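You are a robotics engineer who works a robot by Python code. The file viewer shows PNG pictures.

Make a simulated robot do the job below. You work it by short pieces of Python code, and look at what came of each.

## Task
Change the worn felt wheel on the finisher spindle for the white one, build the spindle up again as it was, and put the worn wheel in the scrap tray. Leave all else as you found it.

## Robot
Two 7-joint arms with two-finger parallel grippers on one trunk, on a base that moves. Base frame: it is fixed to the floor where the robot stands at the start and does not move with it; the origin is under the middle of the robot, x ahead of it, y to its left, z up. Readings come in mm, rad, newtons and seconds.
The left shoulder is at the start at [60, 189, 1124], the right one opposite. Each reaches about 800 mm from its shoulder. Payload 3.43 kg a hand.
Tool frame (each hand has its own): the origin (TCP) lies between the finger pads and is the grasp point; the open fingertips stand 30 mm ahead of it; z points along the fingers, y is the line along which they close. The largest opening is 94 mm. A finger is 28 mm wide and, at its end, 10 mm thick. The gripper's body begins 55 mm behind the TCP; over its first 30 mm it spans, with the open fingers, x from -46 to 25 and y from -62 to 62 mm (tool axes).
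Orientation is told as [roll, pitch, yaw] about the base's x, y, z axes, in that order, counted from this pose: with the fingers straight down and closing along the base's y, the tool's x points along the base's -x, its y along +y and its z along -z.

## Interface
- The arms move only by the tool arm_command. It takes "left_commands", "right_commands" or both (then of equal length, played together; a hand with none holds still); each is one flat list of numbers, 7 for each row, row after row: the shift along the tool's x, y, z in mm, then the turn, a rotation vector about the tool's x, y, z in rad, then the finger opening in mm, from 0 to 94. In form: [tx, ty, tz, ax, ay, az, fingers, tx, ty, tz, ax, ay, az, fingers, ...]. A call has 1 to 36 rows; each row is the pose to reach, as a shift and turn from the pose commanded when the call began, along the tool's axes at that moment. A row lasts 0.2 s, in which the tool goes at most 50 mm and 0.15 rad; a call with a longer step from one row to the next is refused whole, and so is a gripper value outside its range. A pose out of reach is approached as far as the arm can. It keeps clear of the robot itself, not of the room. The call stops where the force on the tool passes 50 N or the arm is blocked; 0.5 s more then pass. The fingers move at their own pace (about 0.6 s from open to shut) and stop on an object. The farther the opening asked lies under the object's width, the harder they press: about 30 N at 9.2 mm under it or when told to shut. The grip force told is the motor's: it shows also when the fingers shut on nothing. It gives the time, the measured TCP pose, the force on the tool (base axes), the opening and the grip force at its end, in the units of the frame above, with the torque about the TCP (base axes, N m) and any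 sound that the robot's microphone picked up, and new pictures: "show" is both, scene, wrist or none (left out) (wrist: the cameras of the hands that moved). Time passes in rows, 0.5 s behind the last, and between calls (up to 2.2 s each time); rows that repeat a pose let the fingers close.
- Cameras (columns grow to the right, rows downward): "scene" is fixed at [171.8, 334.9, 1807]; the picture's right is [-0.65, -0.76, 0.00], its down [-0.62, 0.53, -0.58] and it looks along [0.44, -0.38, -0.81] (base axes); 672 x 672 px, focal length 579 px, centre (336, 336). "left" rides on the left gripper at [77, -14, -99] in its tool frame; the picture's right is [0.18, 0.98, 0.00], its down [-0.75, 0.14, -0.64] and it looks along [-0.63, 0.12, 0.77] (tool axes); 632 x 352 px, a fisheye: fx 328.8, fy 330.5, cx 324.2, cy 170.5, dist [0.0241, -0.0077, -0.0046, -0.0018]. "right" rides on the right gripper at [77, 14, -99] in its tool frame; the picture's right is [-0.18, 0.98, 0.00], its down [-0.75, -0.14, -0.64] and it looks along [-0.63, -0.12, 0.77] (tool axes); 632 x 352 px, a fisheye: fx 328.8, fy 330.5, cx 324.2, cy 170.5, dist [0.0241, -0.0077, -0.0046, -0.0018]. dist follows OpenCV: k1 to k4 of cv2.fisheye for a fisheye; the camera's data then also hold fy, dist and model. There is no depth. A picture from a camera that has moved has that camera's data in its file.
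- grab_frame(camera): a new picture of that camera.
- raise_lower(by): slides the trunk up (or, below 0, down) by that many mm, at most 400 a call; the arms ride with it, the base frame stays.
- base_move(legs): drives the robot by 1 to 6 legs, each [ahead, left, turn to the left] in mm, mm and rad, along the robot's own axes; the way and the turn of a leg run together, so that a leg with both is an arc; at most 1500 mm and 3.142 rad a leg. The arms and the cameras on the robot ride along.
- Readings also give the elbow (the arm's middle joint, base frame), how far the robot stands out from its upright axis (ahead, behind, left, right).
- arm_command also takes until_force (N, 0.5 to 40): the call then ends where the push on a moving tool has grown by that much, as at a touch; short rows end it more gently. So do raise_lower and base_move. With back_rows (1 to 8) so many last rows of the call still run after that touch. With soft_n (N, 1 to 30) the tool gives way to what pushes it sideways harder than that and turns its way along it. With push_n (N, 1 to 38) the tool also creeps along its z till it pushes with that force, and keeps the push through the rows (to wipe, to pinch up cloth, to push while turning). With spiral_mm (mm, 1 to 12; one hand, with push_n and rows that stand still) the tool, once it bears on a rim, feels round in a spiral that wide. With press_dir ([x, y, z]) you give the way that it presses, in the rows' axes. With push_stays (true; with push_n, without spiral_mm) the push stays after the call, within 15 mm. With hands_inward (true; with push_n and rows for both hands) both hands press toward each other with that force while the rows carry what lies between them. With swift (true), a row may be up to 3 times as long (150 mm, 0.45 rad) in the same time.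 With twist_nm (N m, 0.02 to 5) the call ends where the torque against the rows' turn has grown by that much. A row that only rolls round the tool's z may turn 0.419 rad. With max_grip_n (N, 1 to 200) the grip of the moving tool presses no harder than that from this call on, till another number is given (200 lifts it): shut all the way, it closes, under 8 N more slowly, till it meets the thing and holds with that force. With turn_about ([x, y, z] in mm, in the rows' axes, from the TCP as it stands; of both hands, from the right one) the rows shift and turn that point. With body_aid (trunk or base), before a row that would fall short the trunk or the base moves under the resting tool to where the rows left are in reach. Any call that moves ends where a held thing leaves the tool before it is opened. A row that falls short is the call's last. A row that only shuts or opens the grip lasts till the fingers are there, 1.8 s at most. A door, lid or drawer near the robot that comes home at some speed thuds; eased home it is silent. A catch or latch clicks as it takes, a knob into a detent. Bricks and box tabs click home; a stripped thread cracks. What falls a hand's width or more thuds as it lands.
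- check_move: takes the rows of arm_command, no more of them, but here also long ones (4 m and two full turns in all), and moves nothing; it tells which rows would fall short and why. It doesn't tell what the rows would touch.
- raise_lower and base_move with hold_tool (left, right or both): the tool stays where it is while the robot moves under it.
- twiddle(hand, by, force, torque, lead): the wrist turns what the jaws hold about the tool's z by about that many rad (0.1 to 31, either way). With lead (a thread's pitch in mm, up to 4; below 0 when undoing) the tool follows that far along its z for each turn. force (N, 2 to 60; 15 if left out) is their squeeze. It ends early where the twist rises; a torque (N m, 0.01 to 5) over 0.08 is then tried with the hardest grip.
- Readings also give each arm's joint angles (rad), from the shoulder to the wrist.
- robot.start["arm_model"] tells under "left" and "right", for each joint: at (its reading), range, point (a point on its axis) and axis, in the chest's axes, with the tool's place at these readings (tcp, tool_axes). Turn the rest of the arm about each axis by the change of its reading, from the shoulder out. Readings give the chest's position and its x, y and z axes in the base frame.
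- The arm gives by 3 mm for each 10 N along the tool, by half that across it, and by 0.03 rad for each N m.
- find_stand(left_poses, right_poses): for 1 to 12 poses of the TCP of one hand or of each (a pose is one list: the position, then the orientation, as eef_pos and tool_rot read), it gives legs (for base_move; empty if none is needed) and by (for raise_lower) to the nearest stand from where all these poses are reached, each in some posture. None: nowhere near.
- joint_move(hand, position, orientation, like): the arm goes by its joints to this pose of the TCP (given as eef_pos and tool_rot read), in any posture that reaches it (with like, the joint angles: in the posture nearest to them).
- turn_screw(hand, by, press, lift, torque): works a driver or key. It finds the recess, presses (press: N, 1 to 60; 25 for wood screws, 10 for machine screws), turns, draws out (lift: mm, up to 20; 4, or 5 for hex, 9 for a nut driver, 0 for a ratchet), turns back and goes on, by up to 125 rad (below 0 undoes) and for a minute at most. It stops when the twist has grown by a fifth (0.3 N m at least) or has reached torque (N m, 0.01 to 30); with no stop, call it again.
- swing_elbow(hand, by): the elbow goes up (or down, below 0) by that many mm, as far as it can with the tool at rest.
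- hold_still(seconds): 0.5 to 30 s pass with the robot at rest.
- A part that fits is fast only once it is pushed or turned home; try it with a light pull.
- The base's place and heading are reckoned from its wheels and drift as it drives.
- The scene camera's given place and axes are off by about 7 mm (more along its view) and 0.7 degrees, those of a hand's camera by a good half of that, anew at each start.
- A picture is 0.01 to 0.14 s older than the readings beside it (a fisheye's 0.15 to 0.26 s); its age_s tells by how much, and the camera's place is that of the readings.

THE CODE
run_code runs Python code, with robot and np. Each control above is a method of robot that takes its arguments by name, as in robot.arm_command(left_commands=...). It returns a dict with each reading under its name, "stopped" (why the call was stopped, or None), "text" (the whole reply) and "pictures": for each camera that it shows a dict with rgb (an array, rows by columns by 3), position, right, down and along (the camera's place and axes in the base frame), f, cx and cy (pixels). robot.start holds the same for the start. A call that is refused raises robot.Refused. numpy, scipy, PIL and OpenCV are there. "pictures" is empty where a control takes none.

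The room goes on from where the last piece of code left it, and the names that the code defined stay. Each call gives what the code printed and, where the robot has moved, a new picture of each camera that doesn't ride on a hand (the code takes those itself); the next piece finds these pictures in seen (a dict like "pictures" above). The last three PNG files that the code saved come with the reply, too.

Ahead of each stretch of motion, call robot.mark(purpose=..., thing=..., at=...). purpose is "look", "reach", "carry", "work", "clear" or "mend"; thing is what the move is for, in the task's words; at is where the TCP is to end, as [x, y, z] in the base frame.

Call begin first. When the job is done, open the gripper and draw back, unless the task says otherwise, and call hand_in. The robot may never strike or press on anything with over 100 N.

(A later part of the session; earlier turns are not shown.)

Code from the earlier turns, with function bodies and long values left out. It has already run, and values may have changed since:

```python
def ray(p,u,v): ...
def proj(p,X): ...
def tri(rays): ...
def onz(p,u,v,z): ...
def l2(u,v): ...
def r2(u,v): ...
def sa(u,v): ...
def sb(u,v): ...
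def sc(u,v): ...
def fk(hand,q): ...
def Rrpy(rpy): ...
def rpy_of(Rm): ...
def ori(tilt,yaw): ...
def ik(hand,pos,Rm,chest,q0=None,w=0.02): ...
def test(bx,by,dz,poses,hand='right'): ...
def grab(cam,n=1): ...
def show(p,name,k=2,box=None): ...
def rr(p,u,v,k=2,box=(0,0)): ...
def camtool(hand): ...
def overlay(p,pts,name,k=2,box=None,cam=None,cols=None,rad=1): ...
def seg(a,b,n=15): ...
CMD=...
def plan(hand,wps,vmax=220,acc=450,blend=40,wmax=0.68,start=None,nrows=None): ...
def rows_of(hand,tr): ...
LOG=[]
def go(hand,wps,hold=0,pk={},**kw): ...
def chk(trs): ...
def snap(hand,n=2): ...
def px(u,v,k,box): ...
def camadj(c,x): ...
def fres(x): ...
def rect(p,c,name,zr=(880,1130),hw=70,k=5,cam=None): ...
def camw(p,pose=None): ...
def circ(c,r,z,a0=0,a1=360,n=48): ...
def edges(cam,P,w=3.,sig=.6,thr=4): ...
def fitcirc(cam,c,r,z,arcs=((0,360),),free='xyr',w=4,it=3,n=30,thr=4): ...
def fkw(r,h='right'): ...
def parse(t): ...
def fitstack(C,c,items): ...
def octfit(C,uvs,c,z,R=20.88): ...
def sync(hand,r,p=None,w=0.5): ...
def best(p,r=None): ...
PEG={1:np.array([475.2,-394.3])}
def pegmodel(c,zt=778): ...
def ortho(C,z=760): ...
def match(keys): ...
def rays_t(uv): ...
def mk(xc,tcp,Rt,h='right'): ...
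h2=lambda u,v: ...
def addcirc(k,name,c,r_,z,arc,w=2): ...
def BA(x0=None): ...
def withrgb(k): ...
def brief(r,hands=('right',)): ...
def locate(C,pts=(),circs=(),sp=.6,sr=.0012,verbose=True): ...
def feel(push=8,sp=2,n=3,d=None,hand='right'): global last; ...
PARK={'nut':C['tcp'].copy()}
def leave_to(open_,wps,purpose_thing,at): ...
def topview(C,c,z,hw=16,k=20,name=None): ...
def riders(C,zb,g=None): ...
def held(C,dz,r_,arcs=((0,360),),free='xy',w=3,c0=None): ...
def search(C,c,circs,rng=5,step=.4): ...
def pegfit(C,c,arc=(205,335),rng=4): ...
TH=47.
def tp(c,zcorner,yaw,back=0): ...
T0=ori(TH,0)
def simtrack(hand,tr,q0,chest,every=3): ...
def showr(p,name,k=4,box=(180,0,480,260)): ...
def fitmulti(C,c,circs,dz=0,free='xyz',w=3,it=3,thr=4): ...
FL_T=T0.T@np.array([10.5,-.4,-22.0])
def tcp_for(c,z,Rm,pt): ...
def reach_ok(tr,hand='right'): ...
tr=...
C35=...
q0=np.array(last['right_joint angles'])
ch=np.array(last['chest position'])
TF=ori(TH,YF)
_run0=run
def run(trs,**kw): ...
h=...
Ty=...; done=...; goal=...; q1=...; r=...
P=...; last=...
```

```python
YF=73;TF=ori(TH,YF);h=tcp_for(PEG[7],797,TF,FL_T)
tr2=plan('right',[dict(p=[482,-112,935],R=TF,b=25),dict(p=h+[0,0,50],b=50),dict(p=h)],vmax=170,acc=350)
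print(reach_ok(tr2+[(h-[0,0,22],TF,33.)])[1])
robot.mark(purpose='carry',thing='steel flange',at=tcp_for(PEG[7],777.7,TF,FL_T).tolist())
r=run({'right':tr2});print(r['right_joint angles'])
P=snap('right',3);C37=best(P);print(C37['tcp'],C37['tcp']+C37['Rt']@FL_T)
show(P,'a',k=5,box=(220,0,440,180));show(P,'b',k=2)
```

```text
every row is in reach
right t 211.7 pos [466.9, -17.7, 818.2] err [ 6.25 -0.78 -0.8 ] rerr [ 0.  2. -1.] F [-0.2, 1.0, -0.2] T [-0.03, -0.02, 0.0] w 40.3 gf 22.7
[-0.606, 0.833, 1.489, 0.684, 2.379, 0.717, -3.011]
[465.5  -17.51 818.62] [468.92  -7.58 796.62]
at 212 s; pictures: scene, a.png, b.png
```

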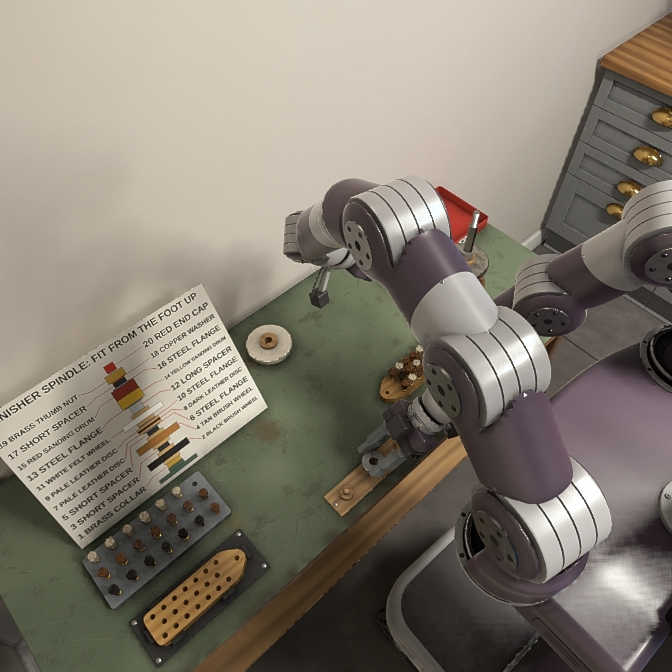

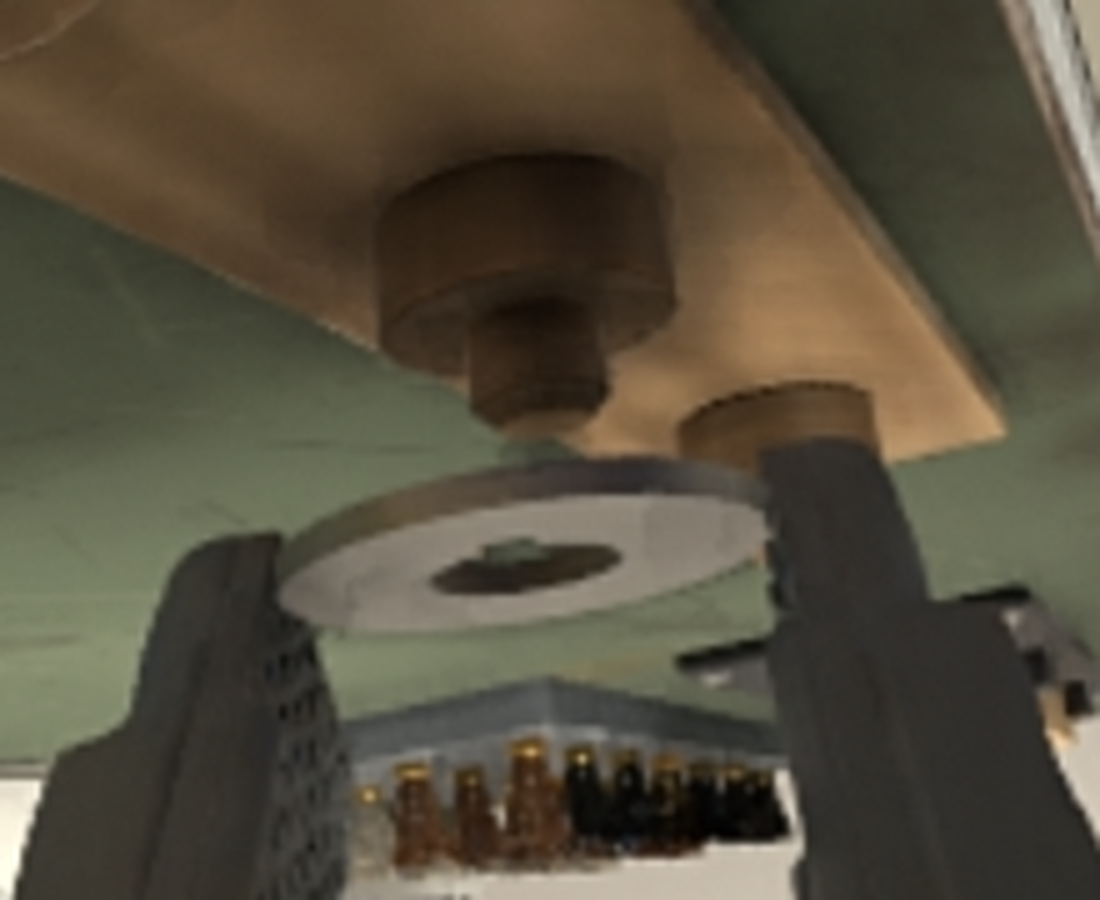

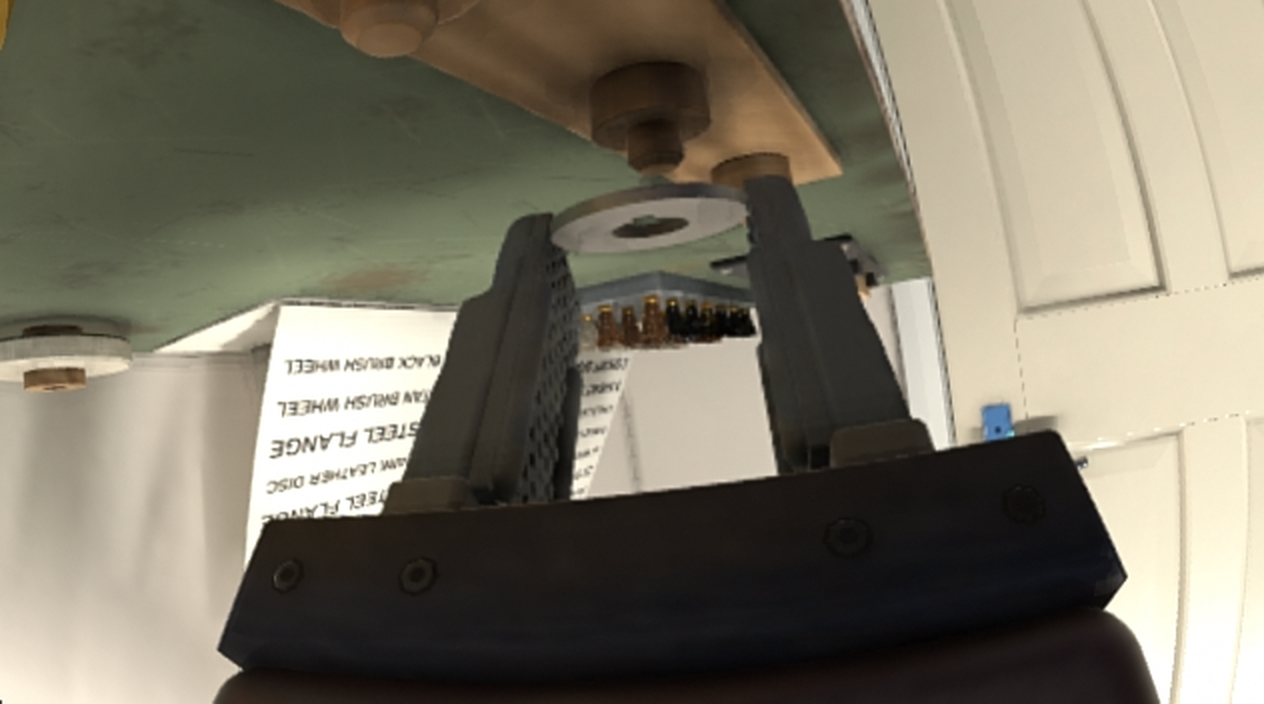

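```python
def pegside(C,c,yaw,rng=5):
    a=yaw+180
    cs_=[(12.9,765,(a-70,a+70)),(12.9,774.9,(a-180+35,a-180+85)),(12.9,774.9,(a-180-85,a-180-35)),(5.9,774.9,(a-60,a+60))]
    s0=search(C,c,cs_,rng)
    d=np.array([np.cos(np.radians(yaw)),np.sin(np.radians(yaw))]);n_=np.array([-d[1],d[0]])
    o=fitmulti(C,s0[0],cs_,w=2,free='xy',thr=2);o2=fitmulti(C,s0[0],cs_,w=2,free='xyz',thr=2)
    return s0,o,o2
s0,o,o2=pegside(C37,PEG[7],YF);print(s0,o[:2],o2[:2])
fl=C37['tcp']+C37['Rt']@FL_T
overlay(C37,o[2]+[circ(fl,21,fl[2]),circ(o[0],5.9,781.5)],'a',k=8,box=(270,20,390,135))
```

```text
(array([465.15,  -7.15]), 1.91) (array([465.19,  -7.15,   0.  ]), 0.33) (array([465.55,  -6.17,  -0.44]), 0.28)
at 212 s; pictures: a.png
```

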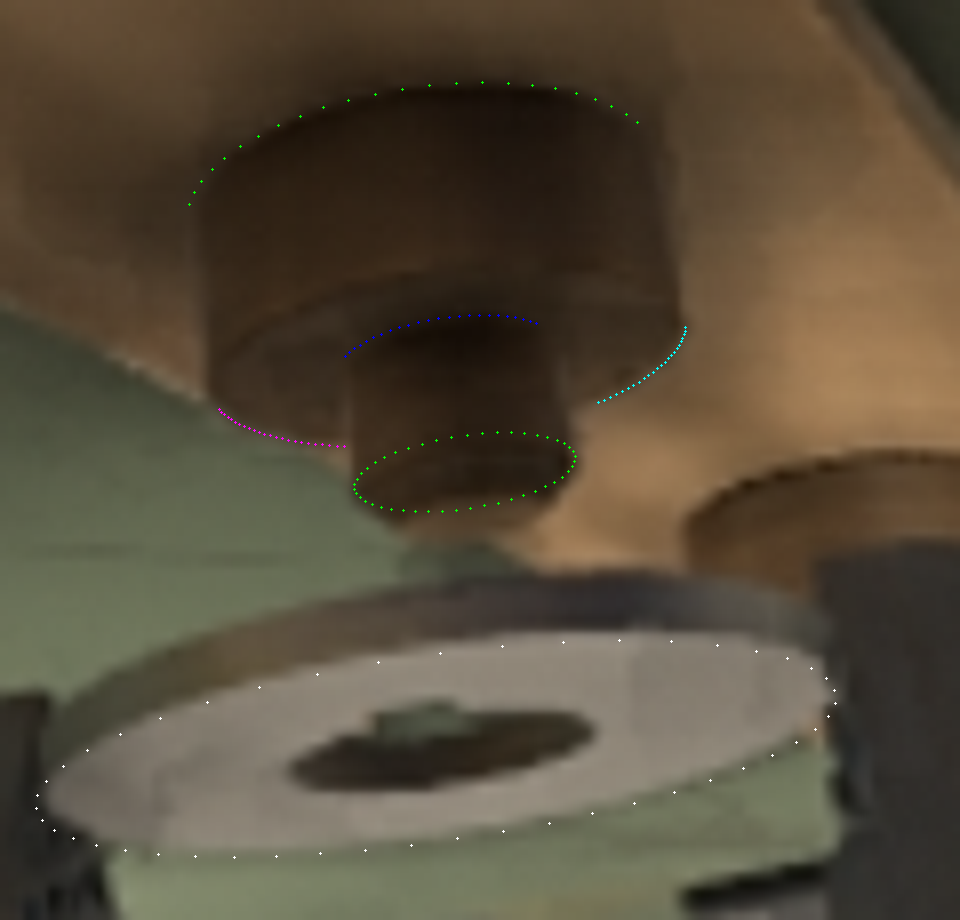

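```python
PEG[7]=np.array([465.0,-7.0]);FL_T=T0.T@np.array([10.5,-.4,-22.6])
CMD['right'][0]=CMD['right'][0]+[4.8,-.6,0]   # re-base belief on the measured pose
YF=75;TF=ori(TH,YF)
r=go('right',[dict(p=tcp_for(PEG[7],789,TF,FL_T),R=TF,v=20,b=0),dict(p=tcp_for(PEG[7],774.5,TF,FL_T),v=10)],until_force=2.5)
P=snap('right',3);C38=best(P);print(C38['tcp'],C38['tcp']+C38['Rt']@FL_T,r['right_joint angles'])
show(P,'a',k=6,box=(240,20,420,160))
```

```text
right t 213.4 pos [463.1, -17.6, 810.0] err [ 1.2  -0.56  0.  ] rerr [-1.  5.  0.] F [0.4, -0.1, -0.1] T [0.0, 0.01, 0.04] w 40.3 gf 22.7
  > stopped in row 6 (right hand): the force on the tool changed by as much as was asked; the commanded pose now lies on the row's line, as far along as the tool got
[462.85 -17.18 810.19] [465.84  -7.16 787.56] [-0.602, 0.89, 1.457, 0.658, 2.335, 0.719, -3.002]
at 213 s; pictures: scene, a.png
```

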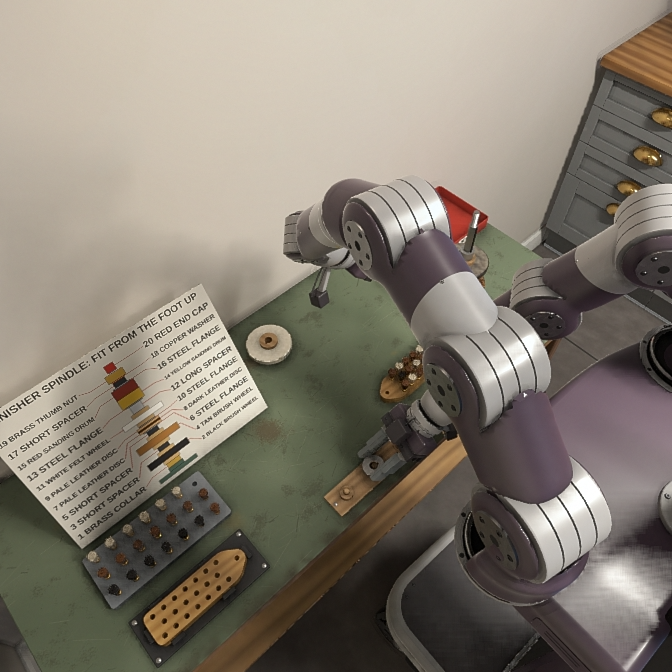

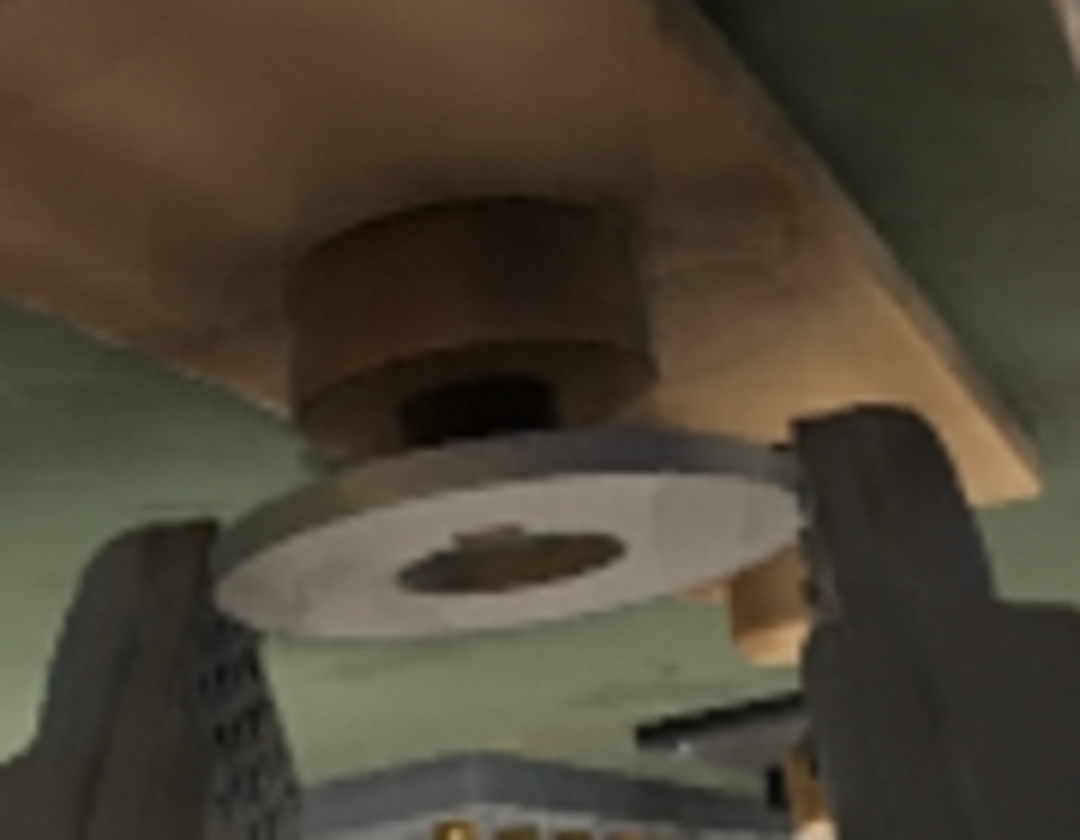

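```python
Sn=grab('scene',4);show(Sn,'a',k=8,box=(350,380,490,490))
s0,o,o2=pegside(C38,PEG[7],YF);print(s0,o[:2],o2[:2],'camera',C38['position'])
fl=C38['tcp']+C38['Rt']@FL_T
overlay(C38,o[2]+[circ(fl,21,fl[2]),circ(o[0],4.2,783.5),circ(fl,8.3,fl[2])],'b',k=8,box=(270,40,390,140))
show(P,'c',k=2)
print(last['text'])
```

```text
(array([466.7,  -5.6]), 1.56) (array([466.71,  -5.59,   0.  ]), 0.56) (array([466.26,  -6.94,   0.53]), 0.52) camera [ 418.57 -133.1   819.69]
clock: 213.4
left_eef_pos: [659.5, -171.3, 1078.7]
left_tool_rot: [-0.005, -0.784, -1.567]
left_contact_force: [0.1, -0.9, -0.4]
left_wrist_torque: [0.0, -0.03, 0.04]
left_gripper_width: 94.3
left_gripper_force: 0.0
left_joint angles: [-0.173, 0.824, 0.222, 1.381, 1.082, 0.909, -2.183]
left_elbow: [454.1, 5.6, 1407.1]
right_eef_pos: [463.1, -17.6, 810.0]
right_tool_rot: [0.007, -0.818, 1.304]
right_contact_force: [0.4, -0.1, -0.1]
right_wrist_torque: [0.0, 0.01, 0.04]
right_gripper_width: 40.3
right_gripper_force: 22.7
right_joint angles: [-0.602, 0.89, 1.457, 0.658, 2.335, 0.719, -3.002]
right_elbow: [360.1, -201.1, 1214.0]
right joints allow a turn about the tool's z of: [6.283, 0.0]
trunk travel left (down, up): [-822.0, 168.0]
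robot x, y, heading: [130.6, -132.1, 0.001]
stands out: [592.0, 230.0, 265.0, 280.0]
chest position: [130.6, -133.7, 1249.0]
chest axes: [[1.0, 0.0003, -0.0019], [-0.0003, 1.0, -0.0003], [0.0019, 0.0003, 1.0]]
stopped in row 6 (right hand): the force on the tool changed by as much as was asked; the commanded pose now lies on the row's line, as far along as the tool got
at 213 s; pictures: a.png, b.png, c.png
```

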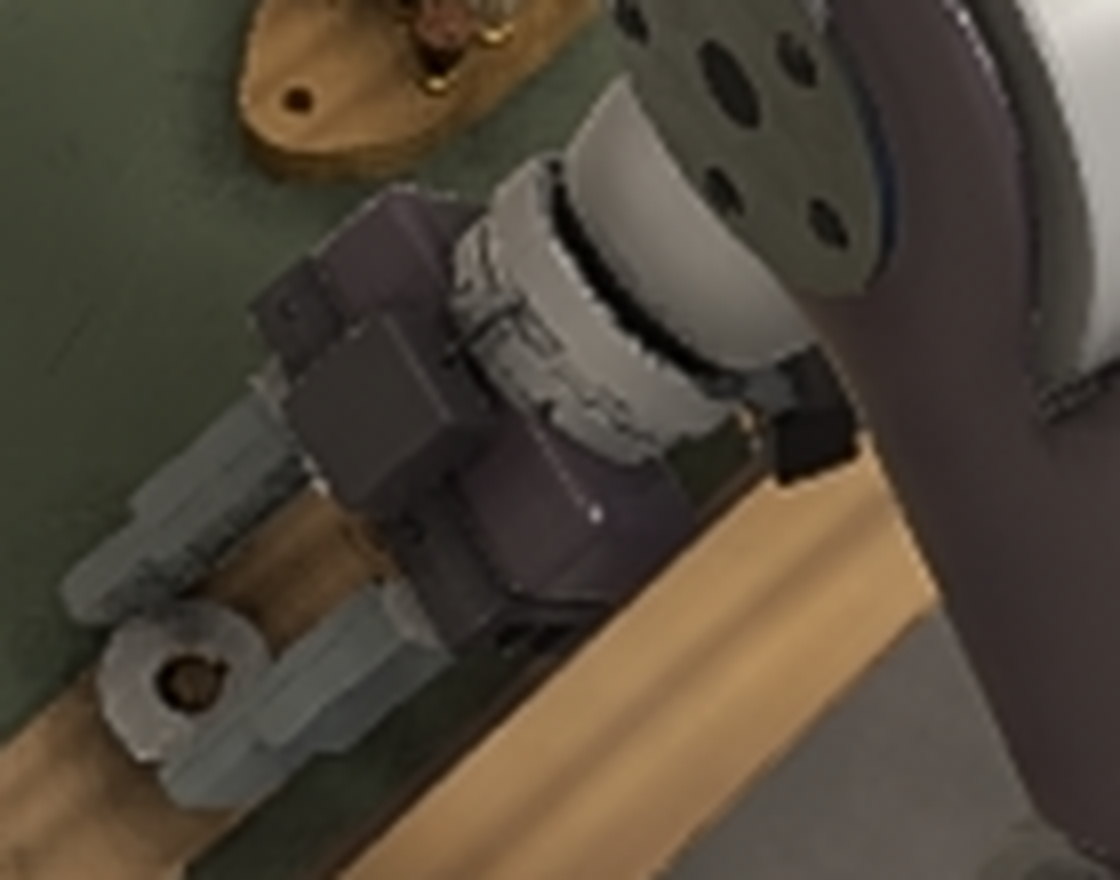

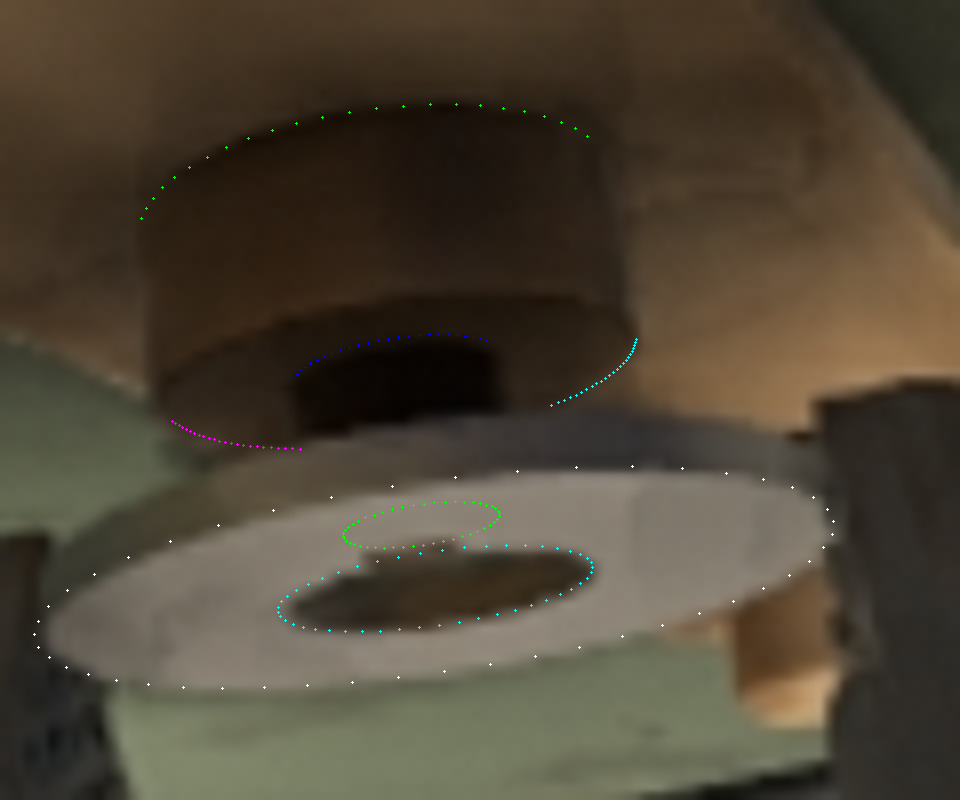

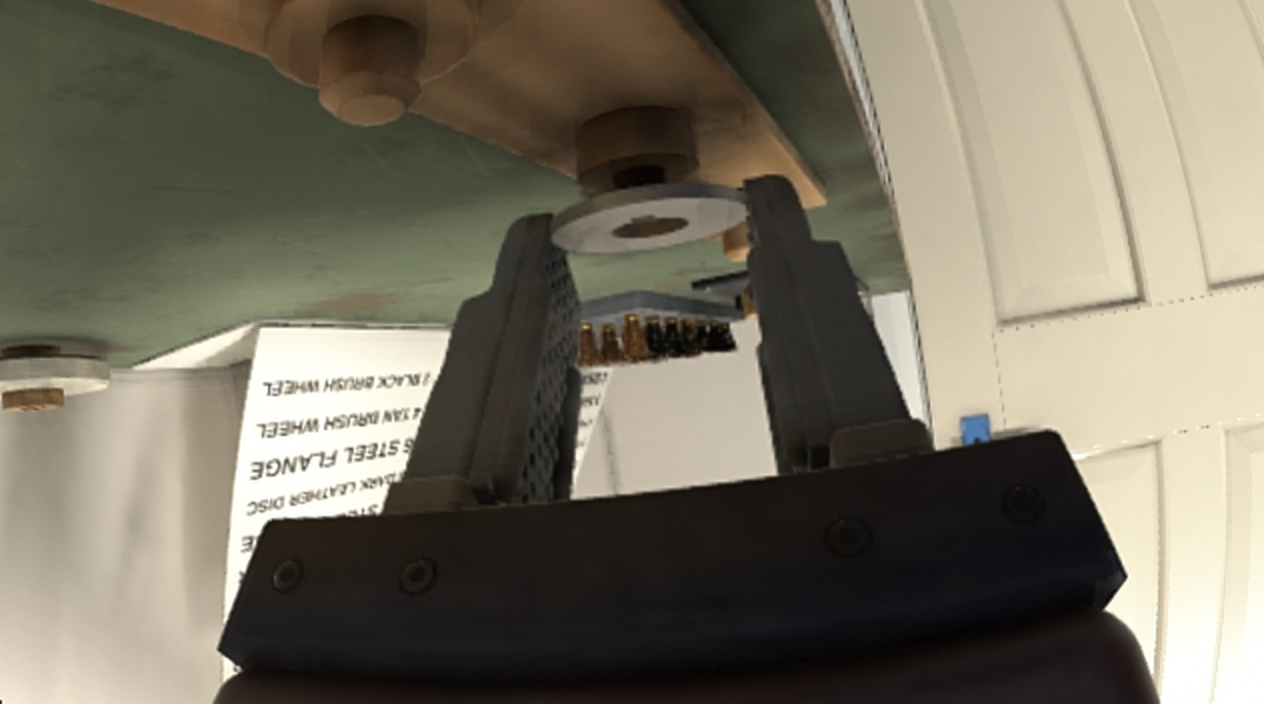

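```python
c_now=(CMD['right'][0]+CMD['right'][1]@FL_T)
TF2=ori(42,74)
cc=c_now[:2]+[.2,.5]
r=go('right',[dict(p=tcp_for(cc,c_now[2]-3,TF2,FL_T),R=TF2,v=15,b=0),dict(p=tcp_for(cc,775.5,TF2,FL_T),v=9)],until_force=3,pk=dict(wmax=2.0))
P=snap('right',3);C39=best(P);print(C39['tcp'],C39['tcp']+C39['Rt']@FL_T,r['right_joint angles'],C39['position'])
show(P,'a',k=6,box=(240,20,420,160))
```

```text
right t 214.3 pos [463.2, -16.2, 808.7] err [ 1.01 -0.42 -0.21] rerr [29. -6.  7.] F [0.3, 0.2, -0.7] T [0.02, 0.03, 0.04] w 40.3 gf 22.1
  > stopped in row 2 (right hand): the force on the tool changed by as much as was asked; the commanded pose now lies on the row's line, as far along as the tool got
[462.53 -16.03 808.87] [465.49  -6.36 786.09] [-0.606, 0.883, 1.454, 0.663, 2.33, 0.702, -2.997] [ 418.12 -131.73  820.27]
at 214 s; pictures: scene, a.png
```

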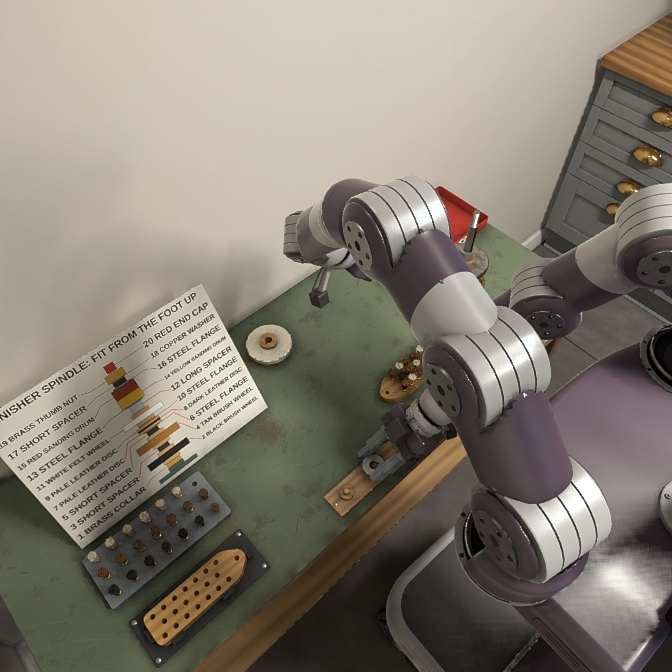

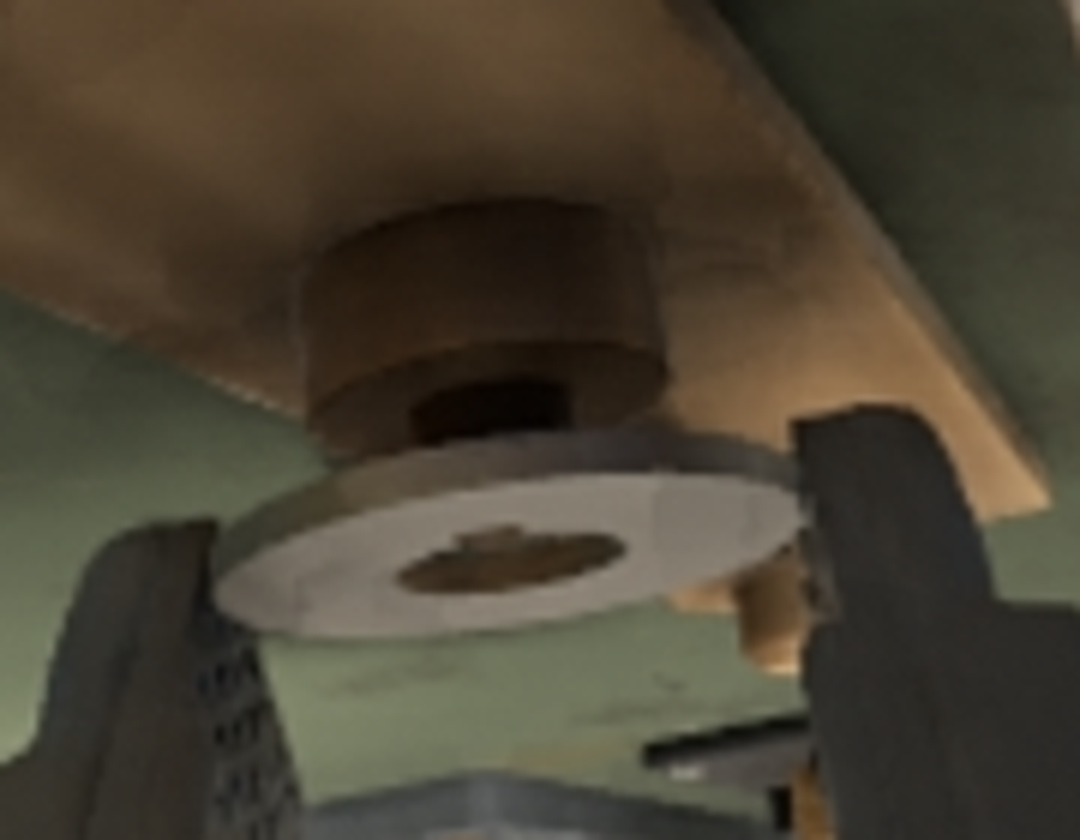

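```python
print(rpy_of(C39['Rt']),last['right_tool_rot'])
CMD['right'][1]=C39['Rt'].copy();CMD['right'][0]=np.array([462.3,-16.1,808.8])
c_now=(CMD['right'][0]+CMD['right'][1]@FL_T)
TF2=ori(40,74)
r=go('right',[dict(p=tcp_for(c_now[:2],c_now[2],TF2,FL_T),R=TF2)],pk=dict(wmax=.25))
P=snap('right',2);C40=best(P);print(C40['tcp']+C40['Rt']@FL_T,C40['position'],r['right_joint angles'])
s0,o,o2=pegside(C40,PEG[7],YF);print(s0,o[:2],o2[:2])
show(P,'a',k=6,box=(240,20,420,160));show(P,'b',k=2)
```

```text
[ 0.   -0.8   1.31] [0.003, -0.802, 1.304]
right t 215.6 pos [464.3, -13.4, 808.3] err [ 1.54  0.29 -1.43] rerr [-10.  -3.   0.] F [0.5, 0.4, -0.5] T [-0.01, 0.01, 0.01] w 40.3 gf 22.3
[466.08  -6.69 785.37] [ 417.7  -126.68  834.26] [-0.656, 0.806, 1.48, 0.658, 2.332, 0.543, -2.929]
(array([466.3,  -4.4]), 1.54) (array([466.41,  -4.25,   0.  ]), 0.57) (array([465.51,  -7.27,   1.61]), 0.51)
at 216 s; pictures: scene, a.png, b.png
```

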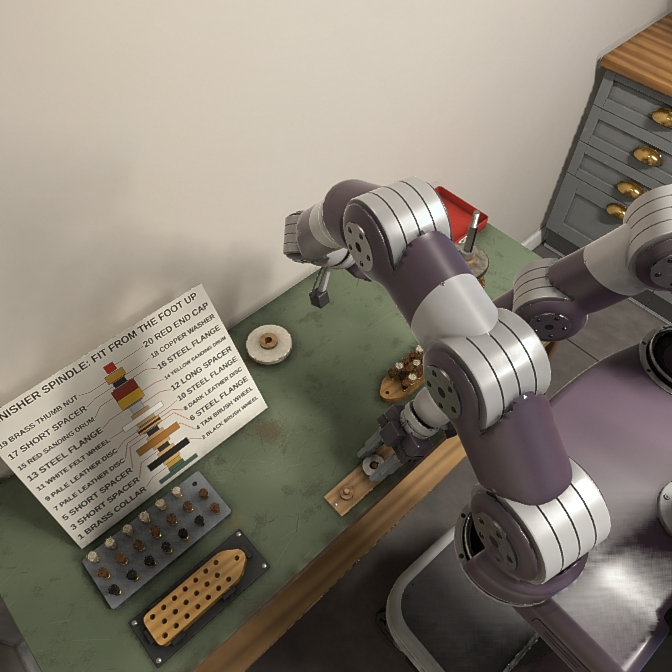

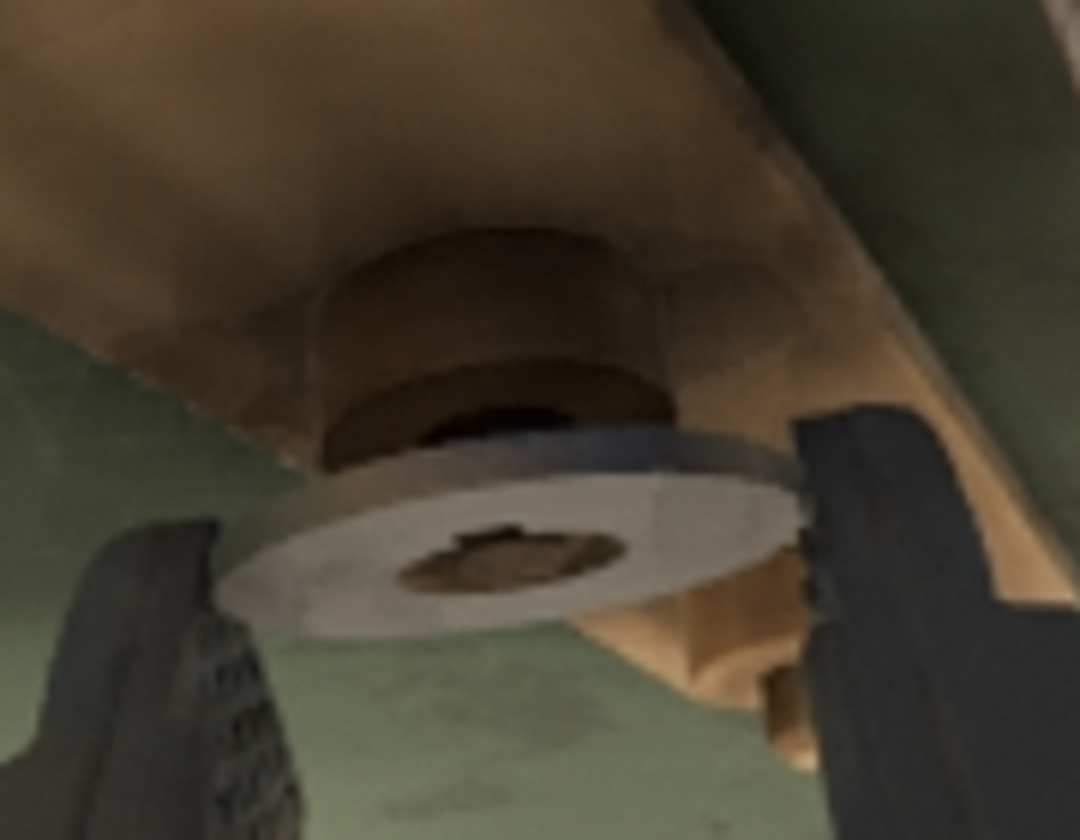

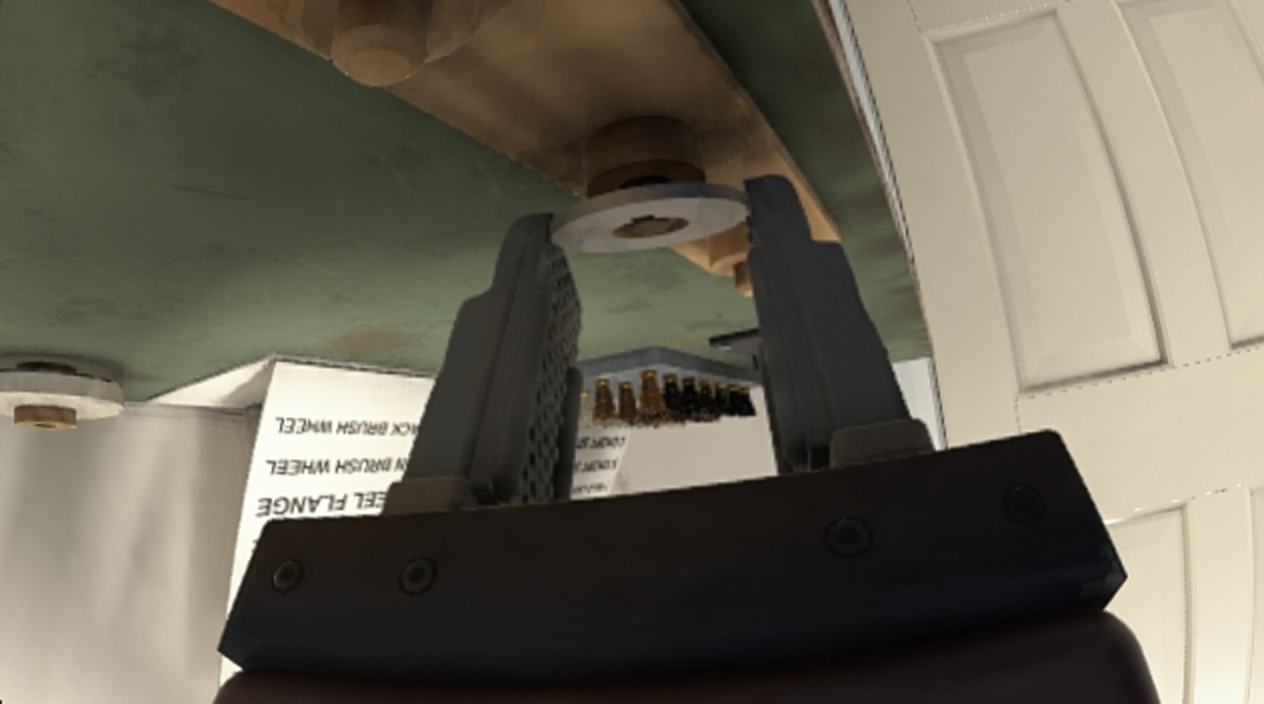

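```python
p=CMD['right'][0].copy()
r=go('right',[dict(p=p+[0,-.3,-10],v=9)],until_force=3)
P=snap('right',3);C41=best(P);print(C41['tcp'],C41['tcp']+C41['Rt']@FL_T,r['right_joint angles'],C41['position'])
show(P,'a',k=6,box=(240,20,420,160))
```

```text
right t 216.7 pos [462.9, -14.3, 806.2] err [ 0.14 -0.5   0.01] rerr [-9. -1.  0.] F [0.8, -2.5, -0.7] T [-0.05, 0.01, 0.0] w 40.3 gf 22.3
  > stopped in row 3 (right hand): the force on the tool changed by as much as was asked; the commanded pose now lies on the row's line, as far along as the tool got
[462.08 -14.28 806.29] [464.63  -7.23 782.51] [-0.66, 0.82, 1.478, 0.649, 2.335, 0.543, -2.93] [ 416.32 -127.25  831.39]
at 217 s; pictures: scene, a.png
```

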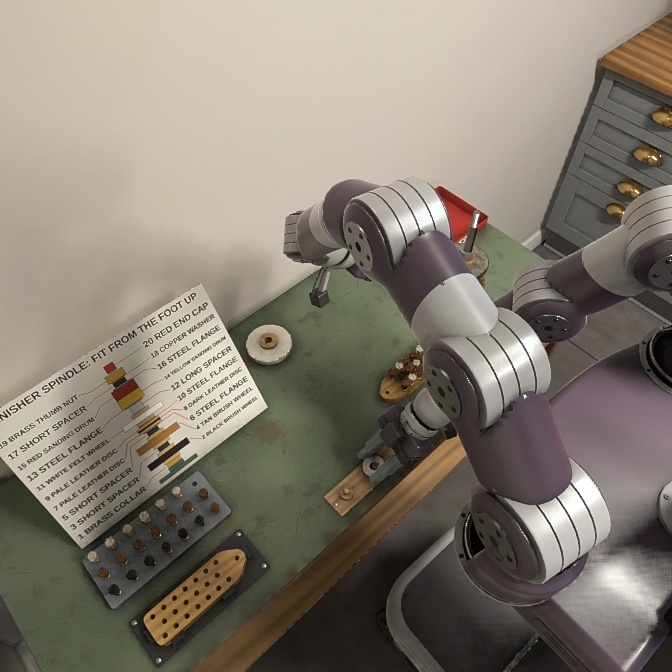

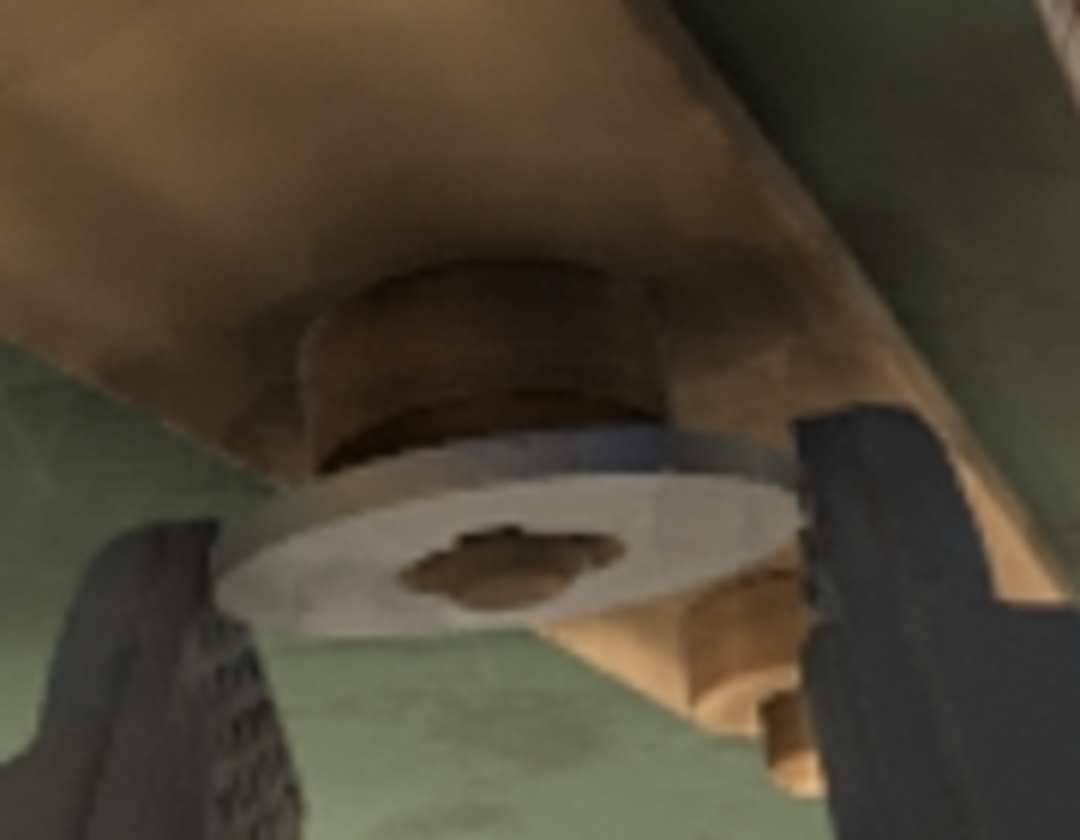

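```python
p=CMD['right'][0].copy()
r=go('right',[dict(p=p+[0,-1.6,-.5],v=9,b=0),dict(p=p+[0,-1.6,-7],v=9)],until_force=4)
P=snap('right',3);C42=best(P);print(C42['tcp'],C42['tcp']+C42['Rt']@FL_T,r['right_joint angles'],C42['position'])
show(P,'a',k=6,box=(240,20,420,160))
```

```text
right t 218.1 pos [463.5, -13.4, 803.7] err [0.74 2.   0.  ] rerr [-6. -4.  1.] F [0.0, 0.7, -0.5] T [-0.01, 0.03, 0.0] w 40.3 gf 22.8
  > stopped in row 4 (right hand): the force on the tool changed by as much as was asked; the commanded pose now lies on the row's line, as far along as the tool got
[462.52 -13.86 803.87] [465.11  -6.76 780.13] [-0.658, 0.829, 1.478, 0.641, 2.337, 0.546, -2.932] [ 416.75 -126.91  828.63]
at 218 s; pictures: scene, a.png
```

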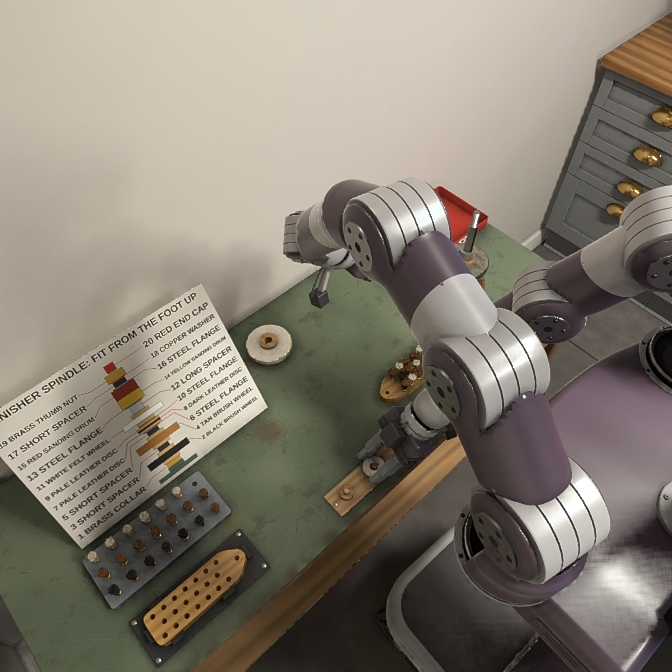

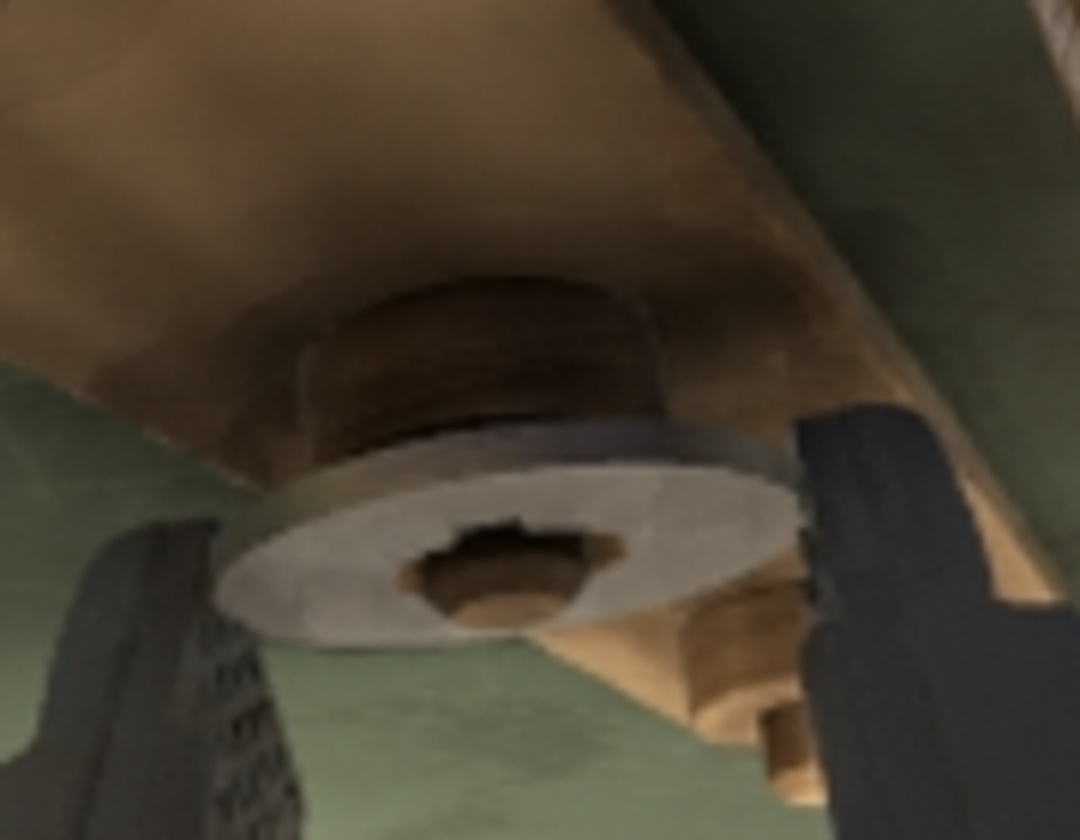

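```python
PARK['flange']=(C42['tcp'].copy(),74.)
CMD['right'][0]=np.array([462.6,-14.6,803.8])
p0,Rc,_=CMD['right'];p0=p0.copy()
robot.mark(purpose='clear',thing='steel flange',at=[480,-70,930])
tr=[(p0,Rc,54.)]
tr+=plan('right',[dict(p=p0+[0,-4,45],b=30),dict(p=[490,-75,945],R=ori(36,74),g=46)],start=tr[-1],vmax=180)
print(reach_ok(tr)[1])
r=run({'right':tr});print(r['right_joint angles'])
P=snap('right',2);C43=best(P);show(P,'a',k=2)
show(grab('scene',3),'b',k=7,box=(330,380,490,520))
```

```text
every row is in reach
right t 220.4 pos [490.0, -75.3, 945.9] err [ 0.  -0.3  0.9] rerr [-9. -0. -2.] F [0.5, -0.7, -0.9] T [-0.02, -0.02, -0.03] w 46.6 gf 0.1
[-0.459, 0.206, 1.388, 1.278, 1.937, 0.476, -2.707]
at 220 s; pictures: scene, a.png, b.png
```

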